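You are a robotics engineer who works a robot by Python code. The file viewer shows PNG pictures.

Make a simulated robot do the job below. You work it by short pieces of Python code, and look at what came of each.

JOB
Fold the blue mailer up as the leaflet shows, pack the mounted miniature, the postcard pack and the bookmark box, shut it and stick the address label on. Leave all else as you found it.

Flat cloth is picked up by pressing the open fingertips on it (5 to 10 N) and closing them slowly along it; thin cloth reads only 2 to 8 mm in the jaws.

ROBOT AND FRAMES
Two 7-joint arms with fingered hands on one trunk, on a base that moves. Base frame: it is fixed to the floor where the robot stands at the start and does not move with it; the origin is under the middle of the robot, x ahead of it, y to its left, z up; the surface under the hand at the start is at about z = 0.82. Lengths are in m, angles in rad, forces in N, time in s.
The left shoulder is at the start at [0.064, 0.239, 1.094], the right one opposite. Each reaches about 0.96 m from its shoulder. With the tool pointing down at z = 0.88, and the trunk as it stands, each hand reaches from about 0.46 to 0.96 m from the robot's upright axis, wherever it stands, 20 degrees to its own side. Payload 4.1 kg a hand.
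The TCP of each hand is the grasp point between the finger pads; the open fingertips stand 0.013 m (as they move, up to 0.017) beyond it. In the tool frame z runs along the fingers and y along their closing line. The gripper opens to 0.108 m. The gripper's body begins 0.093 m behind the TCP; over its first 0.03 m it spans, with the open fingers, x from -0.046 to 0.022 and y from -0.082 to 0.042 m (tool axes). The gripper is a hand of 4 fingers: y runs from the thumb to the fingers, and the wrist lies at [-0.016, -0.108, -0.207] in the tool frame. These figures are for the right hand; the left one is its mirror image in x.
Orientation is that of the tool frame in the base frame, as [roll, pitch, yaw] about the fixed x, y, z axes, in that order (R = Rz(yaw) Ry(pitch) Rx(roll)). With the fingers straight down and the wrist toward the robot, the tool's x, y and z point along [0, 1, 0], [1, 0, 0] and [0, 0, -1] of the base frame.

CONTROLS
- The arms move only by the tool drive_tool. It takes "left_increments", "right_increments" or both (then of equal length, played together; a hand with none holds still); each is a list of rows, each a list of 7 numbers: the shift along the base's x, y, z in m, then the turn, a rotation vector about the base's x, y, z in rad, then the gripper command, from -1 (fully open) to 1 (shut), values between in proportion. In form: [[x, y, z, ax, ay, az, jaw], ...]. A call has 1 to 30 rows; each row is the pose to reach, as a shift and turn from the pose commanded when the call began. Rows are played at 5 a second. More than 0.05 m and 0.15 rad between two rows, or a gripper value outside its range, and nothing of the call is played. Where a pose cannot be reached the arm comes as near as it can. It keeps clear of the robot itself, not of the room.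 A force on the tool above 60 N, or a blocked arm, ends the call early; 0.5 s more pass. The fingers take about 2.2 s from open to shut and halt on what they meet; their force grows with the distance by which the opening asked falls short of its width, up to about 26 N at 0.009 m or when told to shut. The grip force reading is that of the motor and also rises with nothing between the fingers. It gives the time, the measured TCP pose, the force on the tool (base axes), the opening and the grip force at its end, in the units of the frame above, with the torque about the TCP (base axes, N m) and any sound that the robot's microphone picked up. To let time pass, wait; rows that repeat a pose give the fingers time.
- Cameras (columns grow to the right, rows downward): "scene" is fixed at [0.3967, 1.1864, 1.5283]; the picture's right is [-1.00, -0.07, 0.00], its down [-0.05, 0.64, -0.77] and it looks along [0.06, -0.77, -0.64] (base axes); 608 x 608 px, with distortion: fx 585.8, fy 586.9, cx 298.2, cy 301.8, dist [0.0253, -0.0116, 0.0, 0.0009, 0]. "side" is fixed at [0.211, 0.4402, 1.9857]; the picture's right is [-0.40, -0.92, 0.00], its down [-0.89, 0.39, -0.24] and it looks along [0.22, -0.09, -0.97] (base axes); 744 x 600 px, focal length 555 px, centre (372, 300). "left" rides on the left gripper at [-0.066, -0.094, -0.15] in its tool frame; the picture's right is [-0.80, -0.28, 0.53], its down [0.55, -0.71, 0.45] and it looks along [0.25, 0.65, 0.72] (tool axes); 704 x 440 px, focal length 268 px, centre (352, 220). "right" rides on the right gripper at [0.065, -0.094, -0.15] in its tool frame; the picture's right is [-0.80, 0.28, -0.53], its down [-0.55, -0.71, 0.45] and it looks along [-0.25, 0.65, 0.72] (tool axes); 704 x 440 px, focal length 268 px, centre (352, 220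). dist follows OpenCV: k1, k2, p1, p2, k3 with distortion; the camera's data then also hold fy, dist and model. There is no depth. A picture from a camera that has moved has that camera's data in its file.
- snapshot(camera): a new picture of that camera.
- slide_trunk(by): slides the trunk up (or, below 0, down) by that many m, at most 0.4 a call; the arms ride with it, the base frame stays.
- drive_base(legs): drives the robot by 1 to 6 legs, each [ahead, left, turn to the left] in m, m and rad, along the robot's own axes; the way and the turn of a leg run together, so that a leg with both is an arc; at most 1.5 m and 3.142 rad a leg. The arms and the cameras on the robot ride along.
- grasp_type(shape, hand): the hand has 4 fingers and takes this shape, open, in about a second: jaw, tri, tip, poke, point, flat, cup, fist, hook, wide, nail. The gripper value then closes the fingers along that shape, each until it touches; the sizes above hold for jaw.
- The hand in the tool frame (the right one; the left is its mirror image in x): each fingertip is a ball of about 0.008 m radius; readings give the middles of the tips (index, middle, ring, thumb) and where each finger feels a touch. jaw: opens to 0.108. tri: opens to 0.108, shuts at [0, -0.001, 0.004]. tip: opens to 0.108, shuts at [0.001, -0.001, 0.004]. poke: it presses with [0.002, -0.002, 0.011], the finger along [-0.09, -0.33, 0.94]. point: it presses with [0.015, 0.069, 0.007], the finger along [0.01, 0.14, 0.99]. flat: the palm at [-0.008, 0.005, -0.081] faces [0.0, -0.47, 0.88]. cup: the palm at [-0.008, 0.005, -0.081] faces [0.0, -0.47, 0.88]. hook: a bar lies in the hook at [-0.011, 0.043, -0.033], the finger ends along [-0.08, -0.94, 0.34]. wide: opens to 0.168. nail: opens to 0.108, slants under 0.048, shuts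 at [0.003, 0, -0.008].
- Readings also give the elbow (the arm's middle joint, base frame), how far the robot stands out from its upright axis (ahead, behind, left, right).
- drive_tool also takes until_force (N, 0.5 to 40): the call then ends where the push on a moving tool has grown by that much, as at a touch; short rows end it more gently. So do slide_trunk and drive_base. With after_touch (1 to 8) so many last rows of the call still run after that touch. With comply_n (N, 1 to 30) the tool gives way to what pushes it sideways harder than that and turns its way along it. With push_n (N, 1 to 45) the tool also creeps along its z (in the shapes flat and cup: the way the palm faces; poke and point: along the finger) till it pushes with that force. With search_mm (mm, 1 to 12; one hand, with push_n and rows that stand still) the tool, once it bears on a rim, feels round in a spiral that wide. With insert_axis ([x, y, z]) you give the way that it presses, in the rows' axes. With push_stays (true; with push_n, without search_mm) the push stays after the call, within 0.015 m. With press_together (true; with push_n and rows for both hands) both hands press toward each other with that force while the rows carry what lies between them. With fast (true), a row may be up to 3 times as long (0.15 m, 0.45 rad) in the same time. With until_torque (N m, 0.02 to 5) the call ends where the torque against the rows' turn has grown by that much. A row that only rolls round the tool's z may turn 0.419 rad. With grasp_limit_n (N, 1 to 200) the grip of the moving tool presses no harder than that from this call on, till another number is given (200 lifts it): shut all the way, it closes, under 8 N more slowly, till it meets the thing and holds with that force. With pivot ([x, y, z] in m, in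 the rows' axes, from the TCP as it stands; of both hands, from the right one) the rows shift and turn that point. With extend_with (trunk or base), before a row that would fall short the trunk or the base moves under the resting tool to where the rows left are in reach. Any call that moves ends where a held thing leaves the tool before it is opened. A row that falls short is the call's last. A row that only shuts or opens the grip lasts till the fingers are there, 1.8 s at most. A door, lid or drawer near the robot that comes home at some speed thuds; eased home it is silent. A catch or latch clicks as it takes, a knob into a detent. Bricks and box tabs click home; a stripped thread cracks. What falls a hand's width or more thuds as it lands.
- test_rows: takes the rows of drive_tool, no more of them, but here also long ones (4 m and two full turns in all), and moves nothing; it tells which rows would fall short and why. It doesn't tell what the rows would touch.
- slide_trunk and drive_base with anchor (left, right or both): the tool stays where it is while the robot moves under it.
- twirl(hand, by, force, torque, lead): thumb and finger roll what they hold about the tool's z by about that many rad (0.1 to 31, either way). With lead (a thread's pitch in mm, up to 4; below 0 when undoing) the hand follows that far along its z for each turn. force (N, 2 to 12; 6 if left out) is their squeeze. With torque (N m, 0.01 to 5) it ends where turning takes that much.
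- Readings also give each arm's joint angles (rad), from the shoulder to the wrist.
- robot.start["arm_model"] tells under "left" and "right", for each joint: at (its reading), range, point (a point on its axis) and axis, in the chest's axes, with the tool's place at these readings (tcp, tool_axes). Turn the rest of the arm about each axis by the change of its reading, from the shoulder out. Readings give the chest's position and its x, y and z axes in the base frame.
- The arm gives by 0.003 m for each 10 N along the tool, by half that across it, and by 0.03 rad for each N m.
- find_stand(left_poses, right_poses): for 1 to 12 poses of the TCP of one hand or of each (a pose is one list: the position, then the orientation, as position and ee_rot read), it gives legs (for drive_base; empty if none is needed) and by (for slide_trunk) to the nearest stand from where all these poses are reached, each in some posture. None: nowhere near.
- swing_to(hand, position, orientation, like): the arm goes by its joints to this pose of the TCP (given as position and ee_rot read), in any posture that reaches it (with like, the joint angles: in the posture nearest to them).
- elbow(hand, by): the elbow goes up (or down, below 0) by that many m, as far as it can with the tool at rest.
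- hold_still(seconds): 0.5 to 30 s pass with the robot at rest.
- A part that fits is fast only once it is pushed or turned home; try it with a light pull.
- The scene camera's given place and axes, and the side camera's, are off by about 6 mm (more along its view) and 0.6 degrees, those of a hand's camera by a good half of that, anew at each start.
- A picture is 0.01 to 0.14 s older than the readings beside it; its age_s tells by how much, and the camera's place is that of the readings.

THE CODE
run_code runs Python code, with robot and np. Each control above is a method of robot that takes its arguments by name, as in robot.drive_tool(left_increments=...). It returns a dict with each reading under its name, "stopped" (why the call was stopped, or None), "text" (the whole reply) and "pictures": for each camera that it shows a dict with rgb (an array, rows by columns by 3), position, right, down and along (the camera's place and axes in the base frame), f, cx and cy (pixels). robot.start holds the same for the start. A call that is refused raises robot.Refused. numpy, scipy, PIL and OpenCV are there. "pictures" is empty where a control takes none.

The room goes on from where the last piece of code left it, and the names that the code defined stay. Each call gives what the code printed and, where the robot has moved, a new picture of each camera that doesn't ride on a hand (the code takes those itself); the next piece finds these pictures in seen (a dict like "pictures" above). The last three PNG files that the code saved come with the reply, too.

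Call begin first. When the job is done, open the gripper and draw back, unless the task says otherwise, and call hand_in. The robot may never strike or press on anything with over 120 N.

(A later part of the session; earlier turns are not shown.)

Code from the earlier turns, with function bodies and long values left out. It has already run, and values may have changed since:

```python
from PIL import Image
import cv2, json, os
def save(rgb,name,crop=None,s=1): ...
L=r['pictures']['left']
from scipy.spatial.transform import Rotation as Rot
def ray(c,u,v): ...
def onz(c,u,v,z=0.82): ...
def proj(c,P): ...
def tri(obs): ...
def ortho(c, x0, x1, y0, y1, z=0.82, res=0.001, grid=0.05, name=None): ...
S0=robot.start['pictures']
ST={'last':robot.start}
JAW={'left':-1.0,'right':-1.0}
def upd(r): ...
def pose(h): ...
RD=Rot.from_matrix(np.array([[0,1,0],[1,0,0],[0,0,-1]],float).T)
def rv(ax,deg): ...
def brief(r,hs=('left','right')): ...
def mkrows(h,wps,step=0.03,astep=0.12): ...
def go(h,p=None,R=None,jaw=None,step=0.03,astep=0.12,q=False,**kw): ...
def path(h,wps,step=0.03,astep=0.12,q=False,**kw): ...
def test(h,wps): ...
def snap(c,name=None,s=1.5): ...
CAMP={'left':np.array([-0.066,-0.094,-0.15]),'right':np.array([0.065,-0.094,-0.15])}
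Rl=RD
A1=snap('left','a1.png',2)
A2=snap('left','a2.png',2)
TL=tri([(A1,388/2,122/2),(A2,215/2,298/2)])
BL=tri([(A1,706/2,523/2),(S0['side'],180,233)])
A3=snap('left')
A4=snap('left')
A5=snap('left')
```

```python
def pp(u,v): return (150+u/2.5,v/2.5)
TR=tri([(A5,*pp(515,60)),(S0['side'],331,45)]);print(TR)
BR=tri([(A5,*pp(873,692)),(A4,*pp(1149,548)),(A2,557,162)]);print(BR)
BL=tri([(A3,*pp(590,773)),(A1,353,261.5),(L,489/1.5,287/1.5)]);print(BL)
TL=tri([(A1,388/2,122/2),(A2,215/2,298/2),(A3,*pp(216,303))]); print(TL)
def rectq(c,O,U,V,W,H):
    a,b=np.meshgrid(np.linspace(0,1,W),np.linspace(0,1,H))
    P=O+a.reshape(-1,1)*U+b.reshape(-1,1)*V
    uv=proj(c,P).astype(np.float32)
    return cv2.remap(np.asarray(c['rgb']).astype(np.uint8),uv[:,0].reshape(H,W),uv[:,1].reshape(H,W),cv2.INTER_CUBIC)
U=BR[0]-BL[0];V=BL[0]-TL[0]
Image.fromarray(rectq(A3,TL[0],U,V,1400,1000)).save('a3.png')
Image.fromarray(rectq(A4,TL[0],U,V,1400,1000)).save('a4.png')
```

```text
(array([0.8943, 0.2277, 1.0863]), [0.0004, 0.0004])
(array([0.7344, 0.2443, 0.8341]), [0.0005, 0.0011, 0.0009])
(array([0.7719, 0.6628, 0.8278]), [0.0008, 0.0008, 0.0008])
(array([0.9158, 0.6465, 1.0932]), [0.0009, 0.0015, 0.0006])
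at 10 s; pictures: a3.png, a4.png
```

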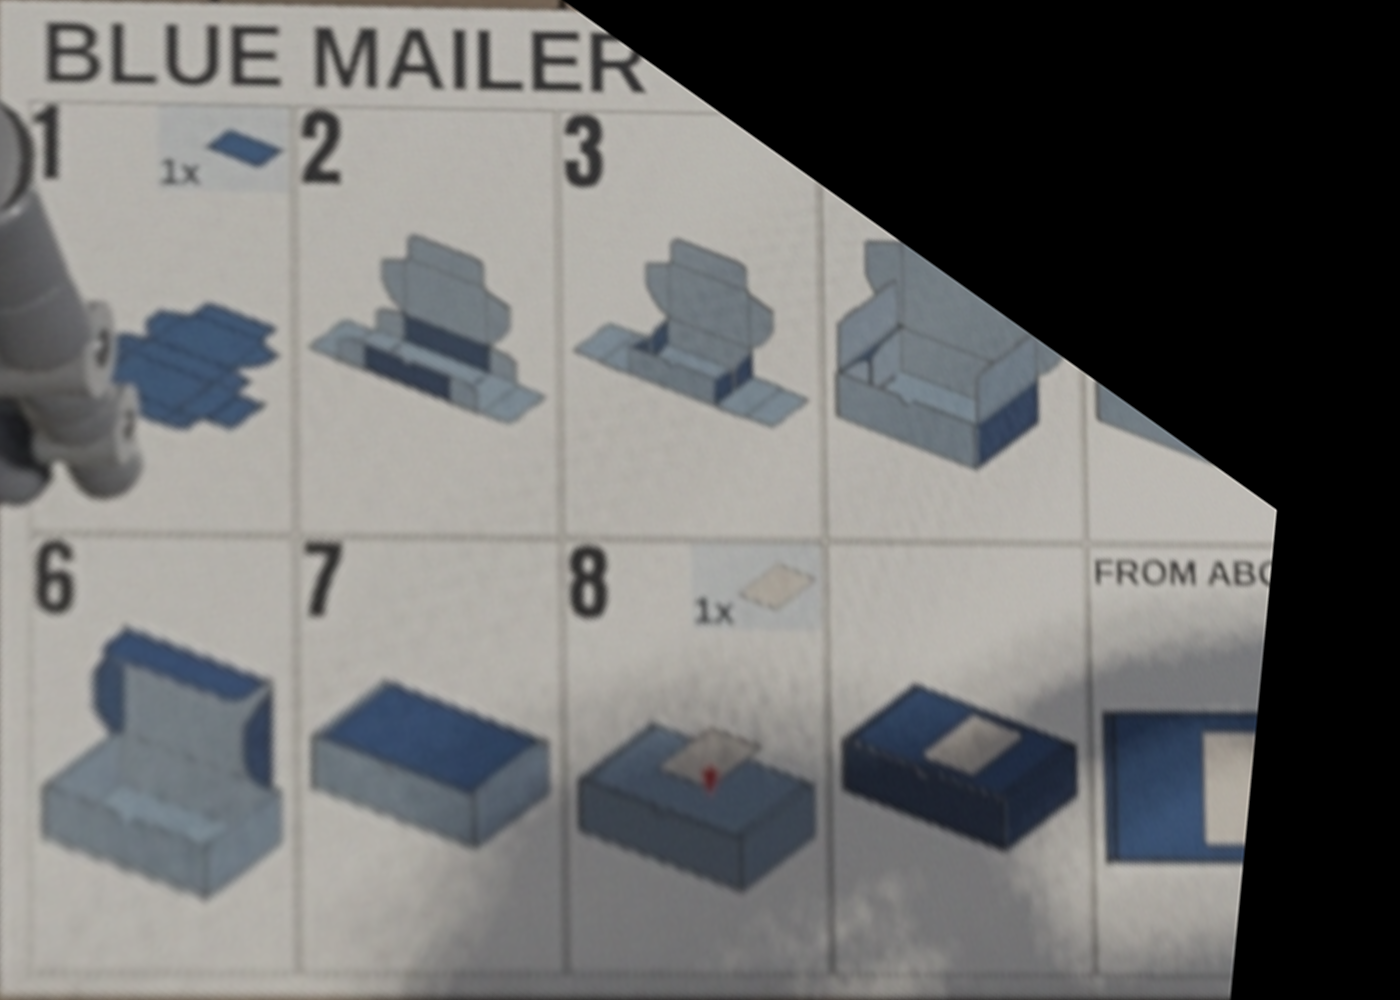

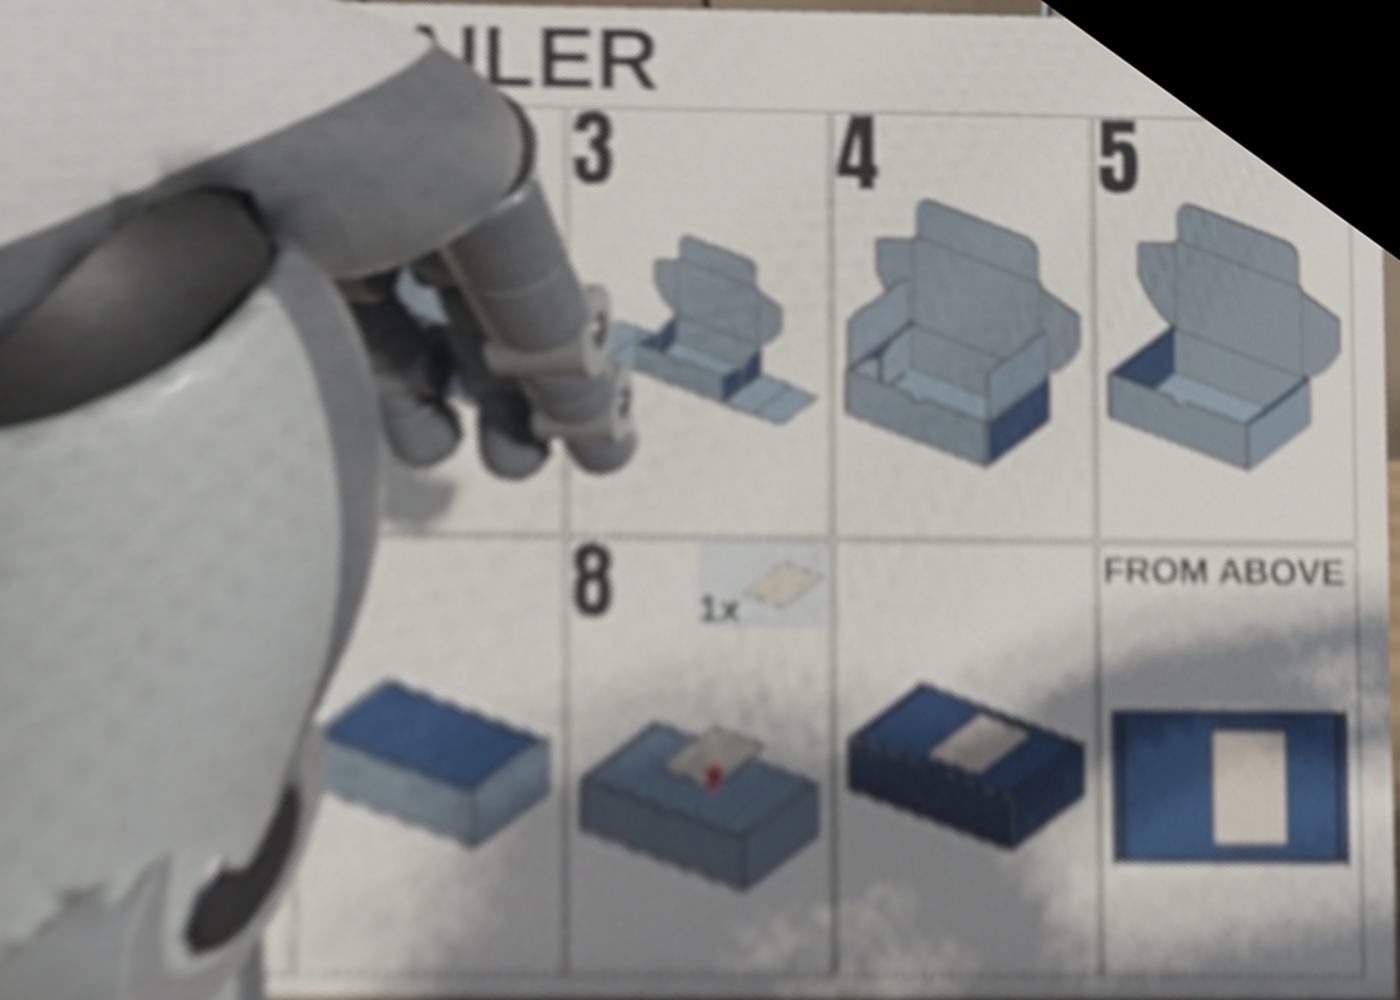

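```python
go('right',[0.42,-0.28,1.05],RD)
B0=snap('right','b0.png',2)
go('left',[0.46,0.36,1.0],rv('y',15)*RD)
B1=snap('left','b1.png',2)
```

```text
t=11.8 stopped=None
 right p=[ 0.4882 -0.142   1.0822] rot=[-3.137 -0.005  1.571] F=[-0.2, -0.4, -0.9] T=[-0.01, -0.02, -0.02] gap=0.1077 ff=0.1
  | right hand out of reach, approached as far as the arm can: row 6 (row 6: joint 4, 6 at its end (1 is at the shoulder); short by 0.011 m and 0.0 rad)
  | right joints allow a turn about the tool's z of: [2.269, -4.363]
t=14.7 stopped=None
 left p=[0.4612 0.362  0.9995] rot=[-2.883 -0.002  1.574] F=[0.3, 0.5, -0.4] T=[0.0, -0.02, 0.01] gap=0.1078 ff=0.1
  | left joints allow a turn about the tool's z of: [3.84, -2.443]
at 15 s; pictures: scene, side, b0.png, b1.png
```

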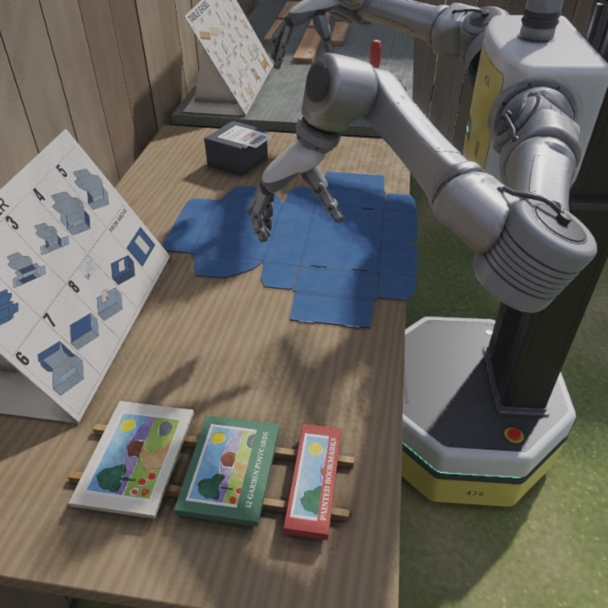

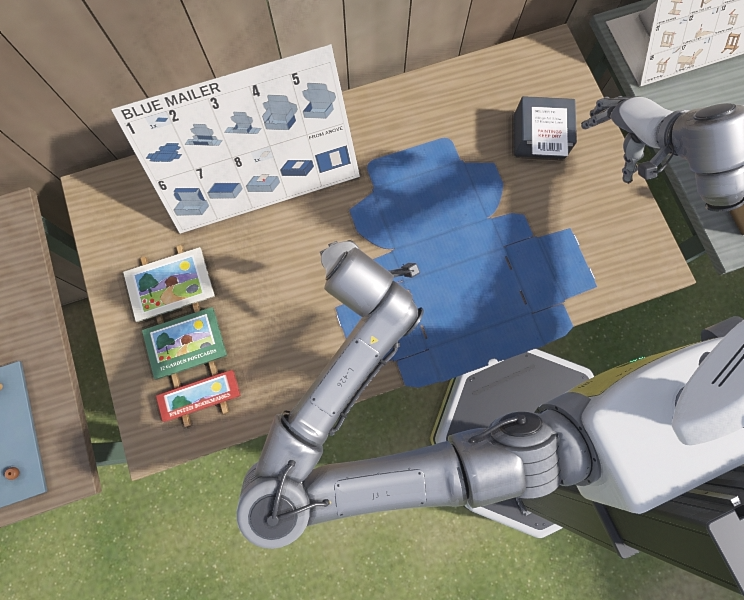

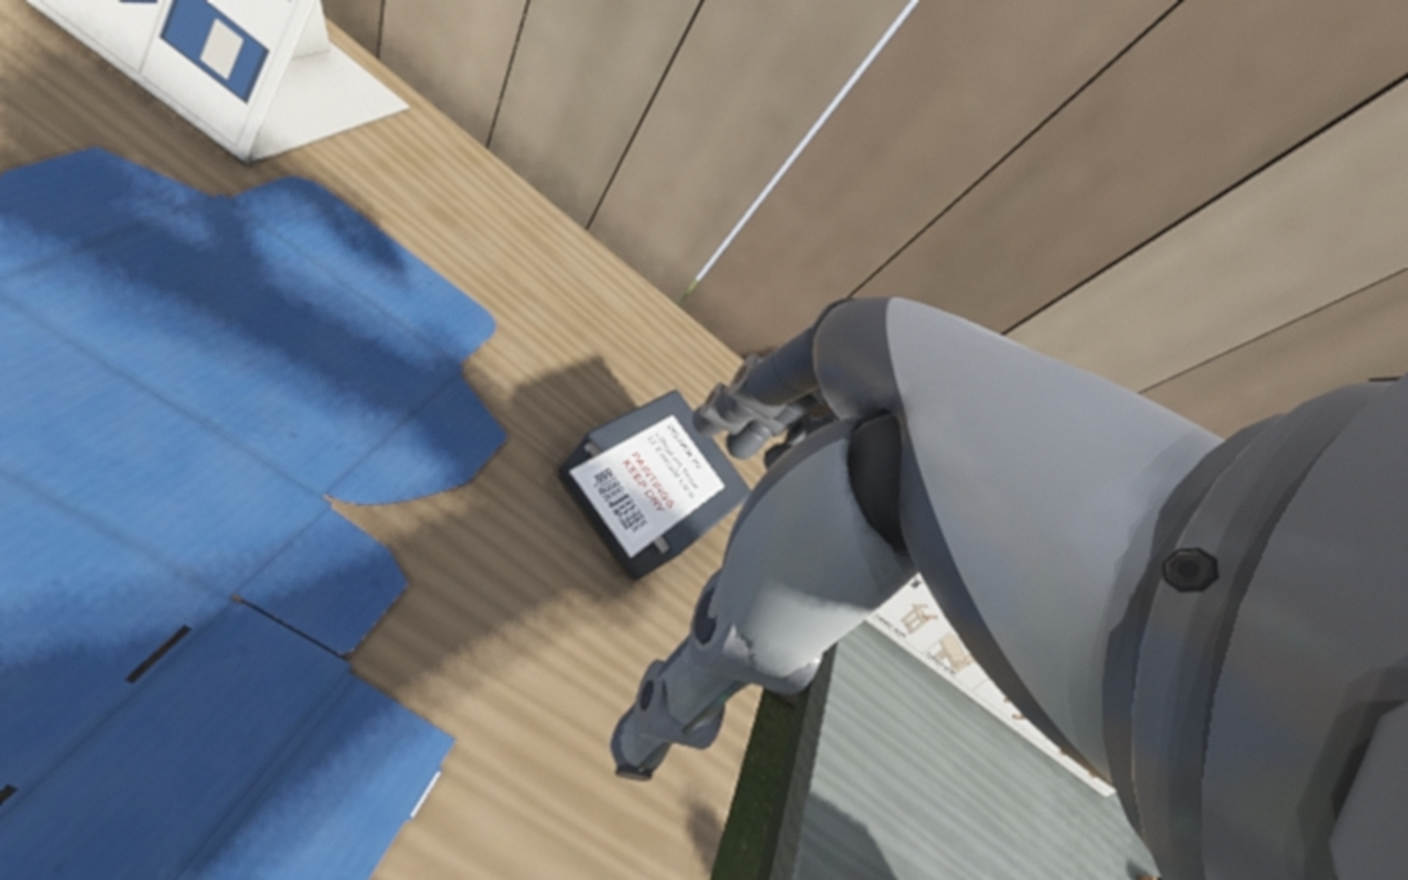

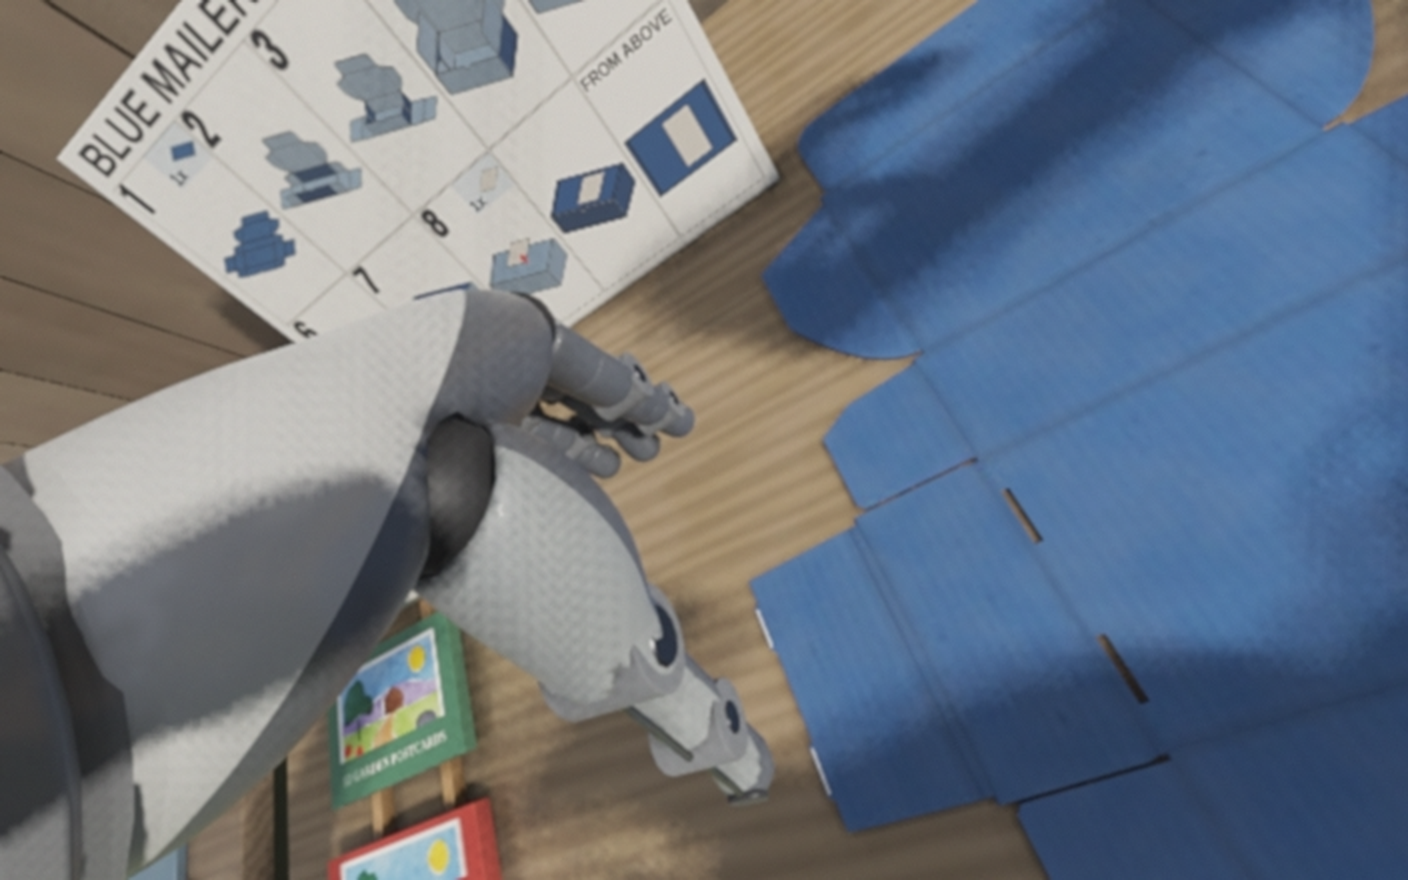

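```python
go('left',[0.50,0.42,1.08],RD)
r=upd(robot.drive_base(legs=[[-0.20,0.0,0.0],[0.0,0.14,-0.06]])); print(r['text'])
```

```text
t=16.1 stopped=None
 left p=[0.4996 0.4191 1.0796] rot=[ 3.139 -0.002  1.567] F=[0.3, -0.2, 0.4] T=[0.0, -0.04, 0.0] gap=0.1078 ff=0.0
  | left joints allow a turn about the tool's z of: [3.665, -2.443]
t: 19.2
left_position: [0.326, 0.5254, 1.081]
left_ee_rot: [3.139, 0.001, 1.512]
left_force: [-0.4, 0.1, -0.1]
left_torque: [0.01, -0.01, -0.01]
left_finger_gap: 0.1078
left_finger_force: 0.0
left_shape: jaw
left_fingertips: [[-0.0088, 0.061, 0.0037], [0.0104, 0.0625, 0.0036], [0.0283, 0.0617, -0.0002], [0.0066, -0.0602, 0.0019]]
left_joint angles: [0.337, 1.653, 0.19, 2.307, 1.504, -1.449, 0.85]
left_elbow: [-0.0297, 0.7462, 1.1477]
right_position: [0.2858, -0.0314, 1.0828]
right_ee_rot: [-3.137, 0.002, 1.516]
right_force: [-1.2, -0.1, -0.5]
right_torque: [0.06, -0.03, 0.01]
right_finger_gap: 0.1077
right_finger_force: 0.0
right_shape: jaw
right_fingertips: [[0.0084, 0.0609, 0.0044], [-0.0103, 0.0614, 0.0039], [-0.0283, 0.062, 0.0004], [-0.0073, -0.0607, 0.0016]]
right_joint angles: [1.344, 0.986, -0.611, 2.519, 1.395, -2.009, 1.63]
right_elbow: [0.1733, -0.3508, 1.1368]
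trunk travel left (down, up): [-0.601, 0.339]
robot x, y, heading: [-0.1951, 0.1393, -0.057]
stands out: [0.581, 0.289, 0.69, 0.545]
chest position: [-0.192, 0.1383, 1.0942]
chest axes: [[0.9983, -0.0574, -0.0029], [0.0574, 0.9984, -0.0007], [0.003, 0.0005, 1.0]]
at 19 s; pictures: scene, side
```

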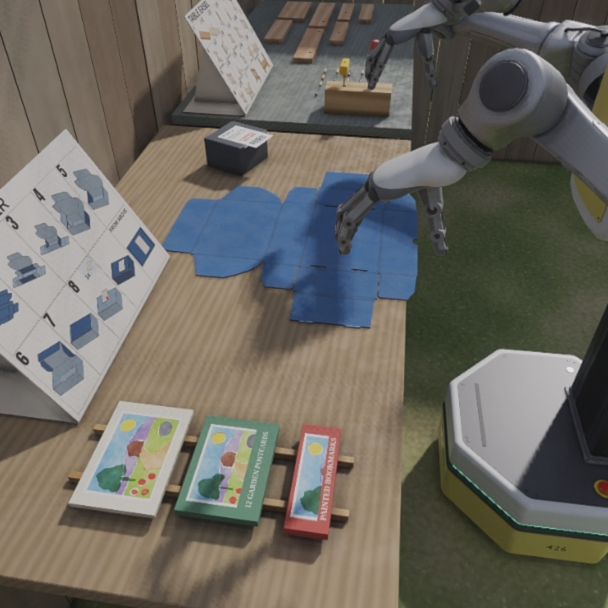

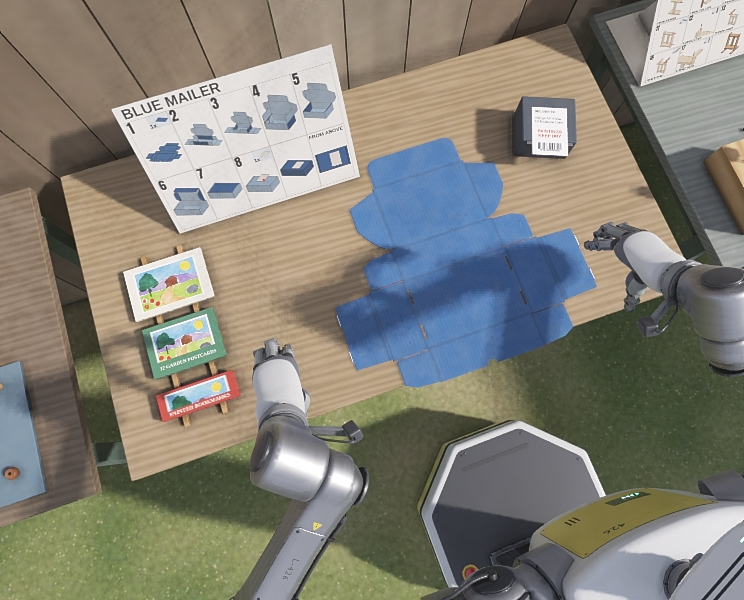

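```python
def shape(h,s):
    r=upd(robot.grasp_type(shape=s,hand=h)); JAW[h]=-1.0; print(h,s,'tips',r[h+'_fingertips'],'gap',r[h+'_finger_gap']); return r
def tips(h,r=None):
    r=r or ST['last']; p=np.array(r[h+'_position']); R=Rot.from_euler('xyz',r[h+'_ee_rot'])
    return p+R.apply(np.array(r[h+'_fingertips']))
shape('left','poke')
go('left',[0.48,0.50,0.89],RD)
C0=snap('left','c0.png',2)
r=go('left',[0.48,0.50,0.815],RD,step=0.004,until_force=2.5)
print(r['text']); print(tips('left'))
```

```text
left poke tips [[-0.002, 0.008, 0.0049], [0.0103, -0.0046, -0.049], [0.0266, -0.0082, -0.0539], [-0.0072, 0.0006, -0.0431]] gap 0.0
t=23.1 stopped=None
 left p=[0.4803 0.5009 0.8886] rot=[-3.14  -0.001  1.566] F=[1.0, 0.2, 0.3] T=[0.0, -0.01, -0.03] gap=0.0000 ff=0.0
  | left joints allow a turn about the tool's z of: [3.491, -2.269]
t=27.0 stopped=stopped in row 17 (left hand): the force on the tool changed by as much as was asked; the commanded pose now lies on the row's line, as far along as the tool got
 left p=[0.4813 0.4992 0.8307] rot=[3.14 0.   1.57] F=[-0.4, -0.2, 1.5] T=[-0.02, -0.04, 0.02] gap=0.0000 ff=0.0
  | left_touch: [[-0.0058, 0.0035, 0.0116], -, -, -]
  | left joints allow a turn about the tool's z of: [3.665, -2.094]
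  | stopped in row 17 (left hand): the force on the tool changed by as much as was asked; the commanded pose now lies on the row's line, as far along as the tool got
t: 27.0
left_position: [0.4813, 0.4992, 0.8307]
left_ee_rot: [3.14, 0.0, 1.57]
left_force: [-0.4, -0.2, 1.5]
left_torque: [-0.02, -0.04, 0.02]
left_finger_gap: 0.0
left_finger_force: 0.0
left_shape: poke
left_fingertips: [[-0.0026, -0.0013, 0.003], [0.0096, -0.0046, -0.0512], [0.0271, -0.0078, -0.059], [-0.0065, -0.0037, -0.0448]]
left_touch: [[-0.0058, 0.0035, 0.0116], -, -, -]
left_joint angles: [0.553, 1.15, -0.548, 1.965, 0.801, -1.25, 0.85]
left_elbow: [0.0791, 0.6905, 0.9793]
right_position: [0.286, -0.0315, 1.0827]
right_ee_rot: [-3.137, 0.002, 1.516]
right_force: [-0.6, 0.2, -0.6]
right_torque: [0.0, 0.02, 0.0]
right_finger_gap: 0.1077
right_finger_force: 0.0
right_shape: jaw
right_fingertips: [[0.0084, 0.0609, 0.0044], [-0.0103, 0.0614, 0.0039], [-0.0283, 0.062, 0.0004], [-0.0073, -0.0607, 0.0016]]
right_joint angles: [1.346, 0.986, -0.611, 2.52, 1.396, -2.009, 1.632]
right_elbow: [0.1733, -0.3508, 1.1368]
left joints allow a turn about the tool's z of: [3.665, -2.094]
trunk travel left (down, up): [-0.601, 0.339]
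robot x, y, heading: [-0.1951, 0.1392, -0.057]
stands out: [0.699, 0.289, 0.648, 0.545]
chest position: [-0.1918, 0.1387, 1.0947]
chest axes: [[0.9983, -0.0575, -0.0035], [0.0575, 0.9983, -0.0007], [0.0036, 0.0005, 1.0]]
stopped in row 17 (left hand): the force on the tool changed by as much as was asked; the commanded pose now lies on the row's line, as far along as the tool got
[[0.48   0.4966 0.8277]
 [0.4766 0.5088 0.8819]
 [0.4734 0.5263 0.8897]
 [0.4775 0.4927 0.8755]]
at 27 s; pictures: scene, side, c0.png
```

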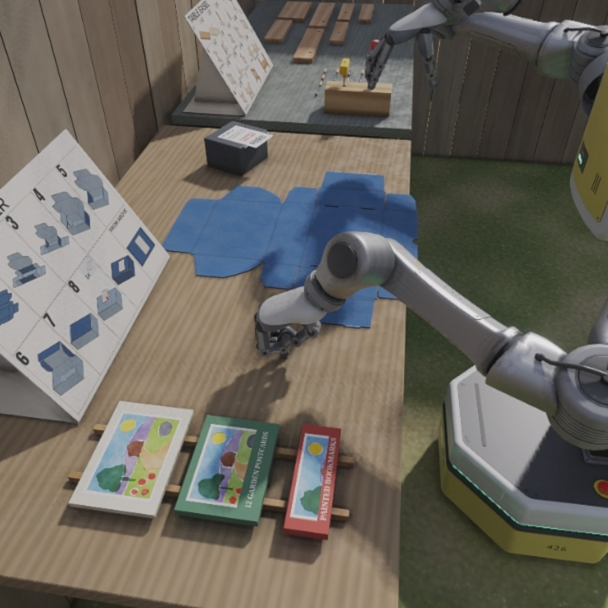

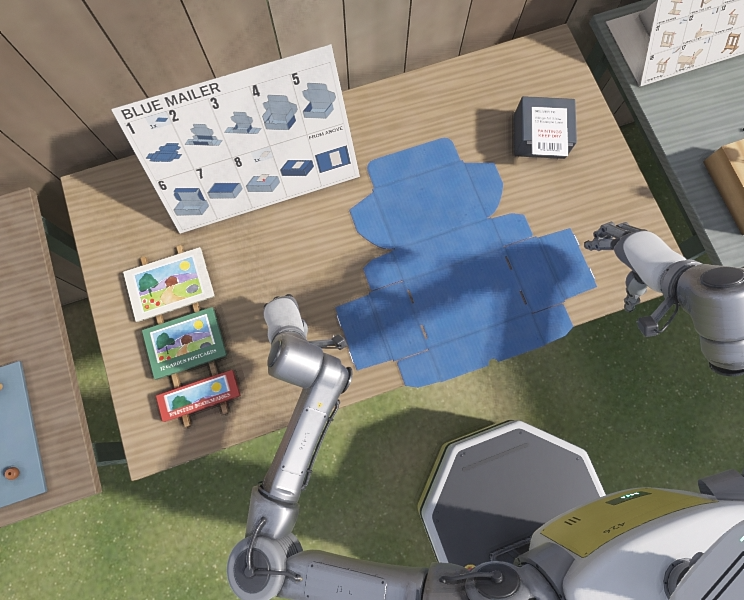

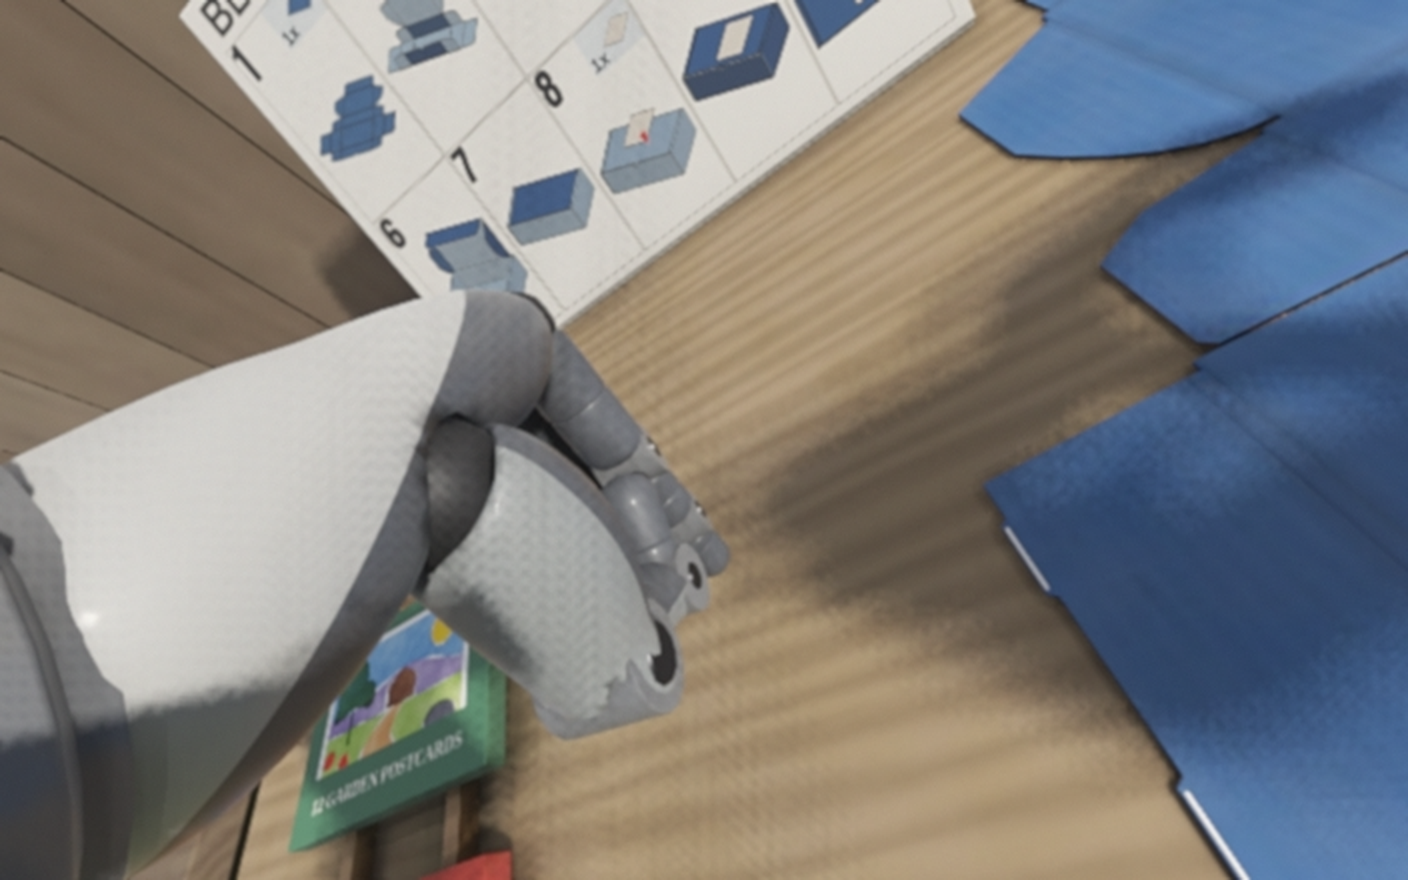

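```python
go('left',[0.48,0.50,0.93],RD,q=True)
r=upd(robot.slide_trunk(by=0.15)); brief(r)
shape('right','poke')
VL=[];VR=[]
go('right',[0.40,-0.20,1.1],RD)
for p,R in [([0.42,0.36,1.02],rv('y',15)*RD),([0.36,0.30,0.95],rv('y',25)*RD),([0.52,0.30,0.96],rv('z',-30)*rv('y',20)*RD),([0.42,0.22,1.0],rv('z',-50)*rv('y',25)*RD),([0.45,0.40,1.0],rv('z',-60)*RD)]:
    go('left',p,R); robot.hold_still(seconds=0.5); VL.append(snap('left'))
go('left',[0.40,0.52,1.1],RD)
Image.fromarray(np.vstack([np.hstack([VL[0]['rgb'],VL[1]['rgb']]),np.hstack([VL[2]['rgb'],VL[3]['rgb']]),np.hstack([VL[4]['rgb'],VL[4]['rgb']*0])])).save('vl.png')
```

```text
t=31.6 stopped=None
 left p=[0.4798 0.5012 1.0805] rot=[ 3.141 -0.001  1.578] F=[0.8, -0.2, -0.1] T=[0.02, -0.01, -0.04] gap=0.0000 ff=0.0
 right p=[ 0.2863 -0.0321  1.2314] rot=[-3.137  0.002  1.516] F=[0.5, -0.1, -0.6] T=[0.01, -0.02, -0.01] gap=0.1077 ff=0.1
right poke tips [[0.0018, 0.0034, 0.0042], [-0.0106, -0.0042, -0.0493], [-0.0272, -0.0078, -0.0539], [0.0071, -0.001, -0.0429]] gap 0.0
t=36.1 stopped=None
 right p=[ 0.3996 -0.2004  1.0986] rot=[ 3.141 -0.002  1.568] F=[0.5, 0.3, 0.3] T=[0.01, -0.04, -0.01] gap=0.0000 ff=0.0
  | right joints allow a turn about the tool's z of: [1.92, -3.84]
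t=38.5 stopped=None
 left p=[0.419  0.3599 1.0188] rot=[-2.884  0.001  1.567] F=[-0.2, 0.3, 0.5] T=[0.02, 0.01, 0.0] gap=0.0000 ff=0.1
  | left joints allow a turn about the tool's z of: [3.84, -2.618]
t=40.2 stopped=None
 left p=[0.3602 0.2995 0.9502] rot=[-2.697 -0.001  1.568] F=[0.2, -0.4, 0.1] T=[-0.01, 0.0, 0.0] gap=0.0000 ff=0.1
  | left joints allow a turn about the tool's z of: [3.84, -2.443]
t=42.4 stopped=None
 left p=[0.5195 0.3007 0.9596] rot=[-2.791  0.006  1.049] F=[0.5, 0.1, 0.3] T=[-0.01, -0.01, 0.01] gap=0.0000 ff=0.1
  | left joints allow a turn about the tool's z of: [1.222, -2.269]
t=44.3 stopped=None
 left p=[0.4194 0.2211 1.0022] rot=[-2.708 -0.005  0.696] F=[0.7, 0.2, -0.4] T=[-0.01, -0.01, 0.0] gap=0.0000 ff=0.0
  | left joints allow a turn about the tool's z of: [1.92, -3.142]
t=47.2 stopped=None
 left p=[0.4499 0.3995 1.0013] rot=[-3.14  -0.001  0.528] F=[0.1, 0.3, -0.3] T=[-0.02, -0.02, -0.02] gap=0.0000 ff=0.0
  | left joints allow a turn about the tool's z of: [2.967, -2.793]
t=50.0 stopped=None
 left p=[0.401  0.5194 1.0986] rot=[3.139 0.003 1.573] F=[0.2, 0.0, 0.3] T=[-0.01, 0.0, -0.01] gap=0.0000 ff=0.2
  | left joints allow a turn about the tool's z of: [3.84, -2.094]
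at 50 s; pictures: scene, side, vl.png
```

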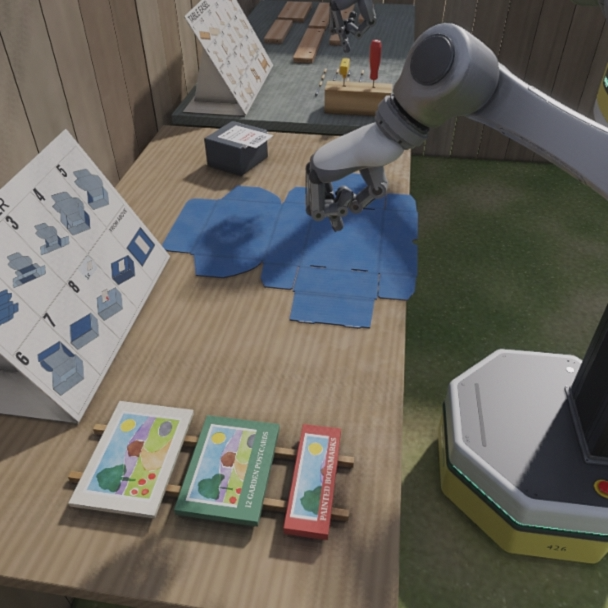

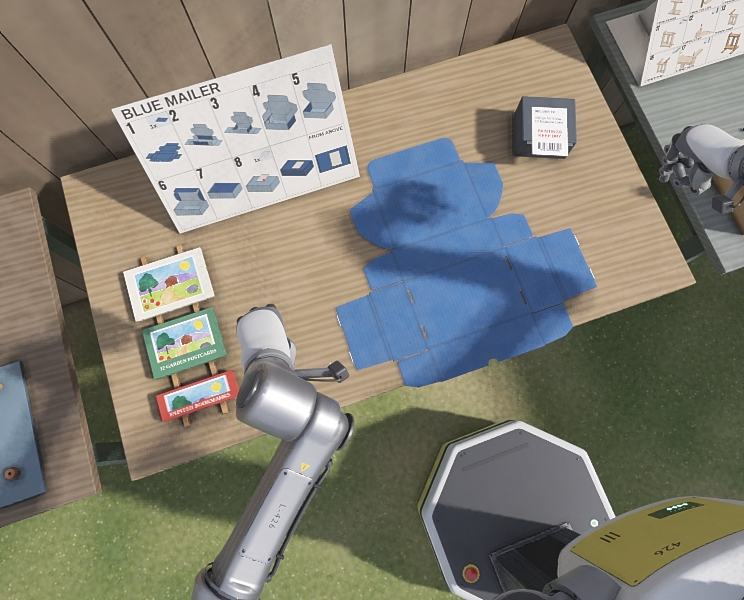

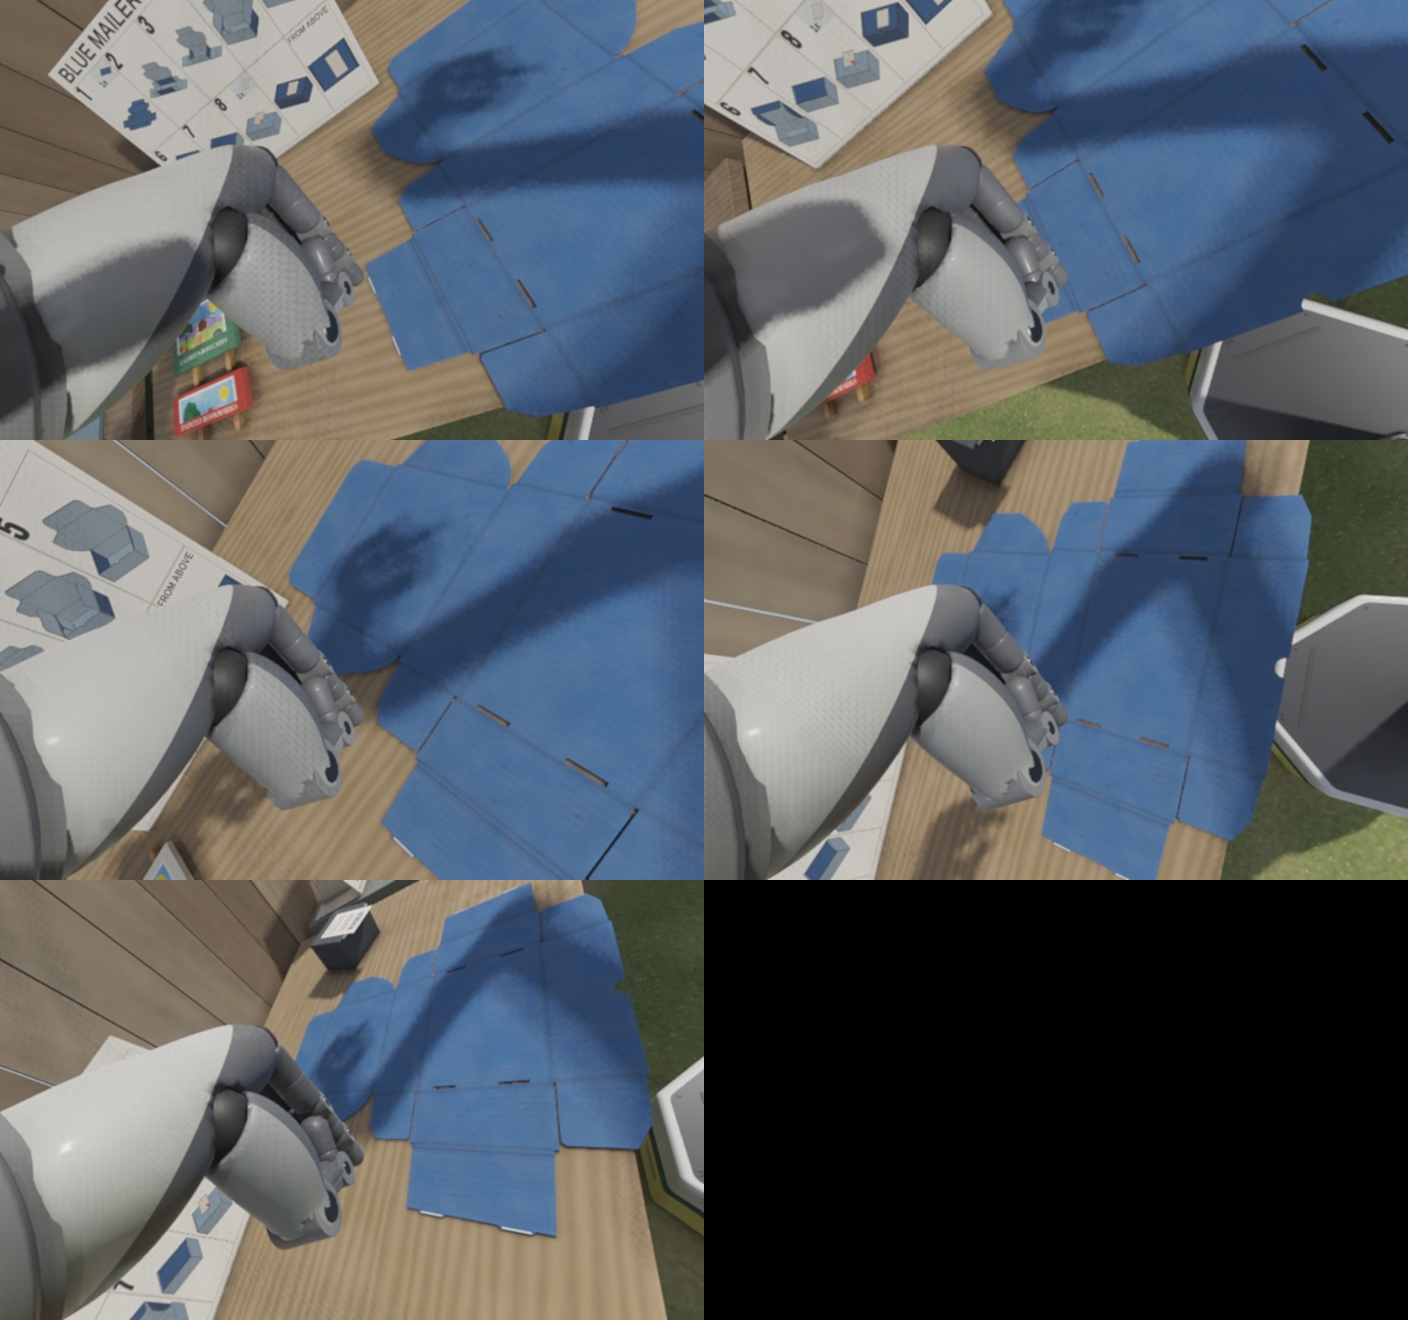

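```python
for p,R in [([0.40,-0.08,1.02],rv('y',15)*RD),([0.35,-0.02,0.95],rv('y',25)*RD),([0.50,0.0,0.98],rv('z',30)*rv('y',20)*RD),([0.42,0.06,1.0],rv('z',50)*rv('y',25)*RD),([0.42,-0.12,1.0],rv('z',60)*RD)]:
    go('right',p,R); robot.hold_still(seconds=0.5); VR.append(snap('right'))
go('right',[0.36,-0.20,1.1],RD)
Image.fromarray(np.vstack([np.hstack([VR[0]['rgb'],VR[1]['rgb']]),np.hstack([VR[2]['rgb'],VR[3]['rgb']]),np.hstack([VR[4]['rgb'],VR[4]['rgb']*0])])).save('vr.png')
SS=snap('side');SC=snap('scene')
```

```text
t=51.6 stopped=None
 right p=[ 0.4013 -0.08    1.0223] rot=[-2.885  0.     1.567] F=[-0.6, -0.2, -0.9] T=[0.01, -0.02, 0.0] gap=0.0000 ff=0.1
  | right joints allow a turn about the tool's z of: [2.618, -3.665]
t=53.5 stopped=None
 right p=[ 0.3508 -0.0187  0.95  ] rot=[-2.7    0.006  1.577] F=[-0.1, 0.5, 0.0] T=[0.01, -0.05, 0.01] gap=0.0000 ff=0.0
  | right joints allow a turn about the tool's z of: [2.443, -3.84]
t=55.6 stopped=None
 right p=[0.4989 0.0006 0.9791] rot=[-2.79  -0.01   2.088] F=[0.0, -0.7, -0.5] T=[-0.03, -0.03, 0.06] gap=0.0000 ff=0.1
  | right joints allow a turn about the tool's z of: [2.269, -1.222]
t=57.5 stopped=None
 right p=[0.419  0.0583 1.0006] rot=[-2.71   0.001  2.45 ] F=[-0.5, 0.2, 0.0] T=[0.02, -0.01, 0.06] gap=0.0000 ff=0.0
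  | right joints allow a turn about the tool's z of: [2.793, -1.571]
t=59.7 stopped=None
 right p=[ 0.4206 -0.121   0.9998] rot=[3.141 0.005 2.62 ] F=[0.4, 0.4, -0.4] T=[-0.05, 0.05, 0.0] gap=0.0000 ff=0.0
  | right joints allow a turn about the tool's z of: [2.793, -2.967]
t=62.3 stopped=None
 right p=[ 0.3582 -0.1994  1.1004] rot=[ 3.136 -0.005  1.567] F=[0.4, 0.0, 0.3] T=[-0.01, -0.02, -0.01] gap=0.0000 ff=0.0
  | right joints allow a turn about the tool's z of: [1.745, -4.014]
at 62 s; pictures: scene, side, vr.png
```

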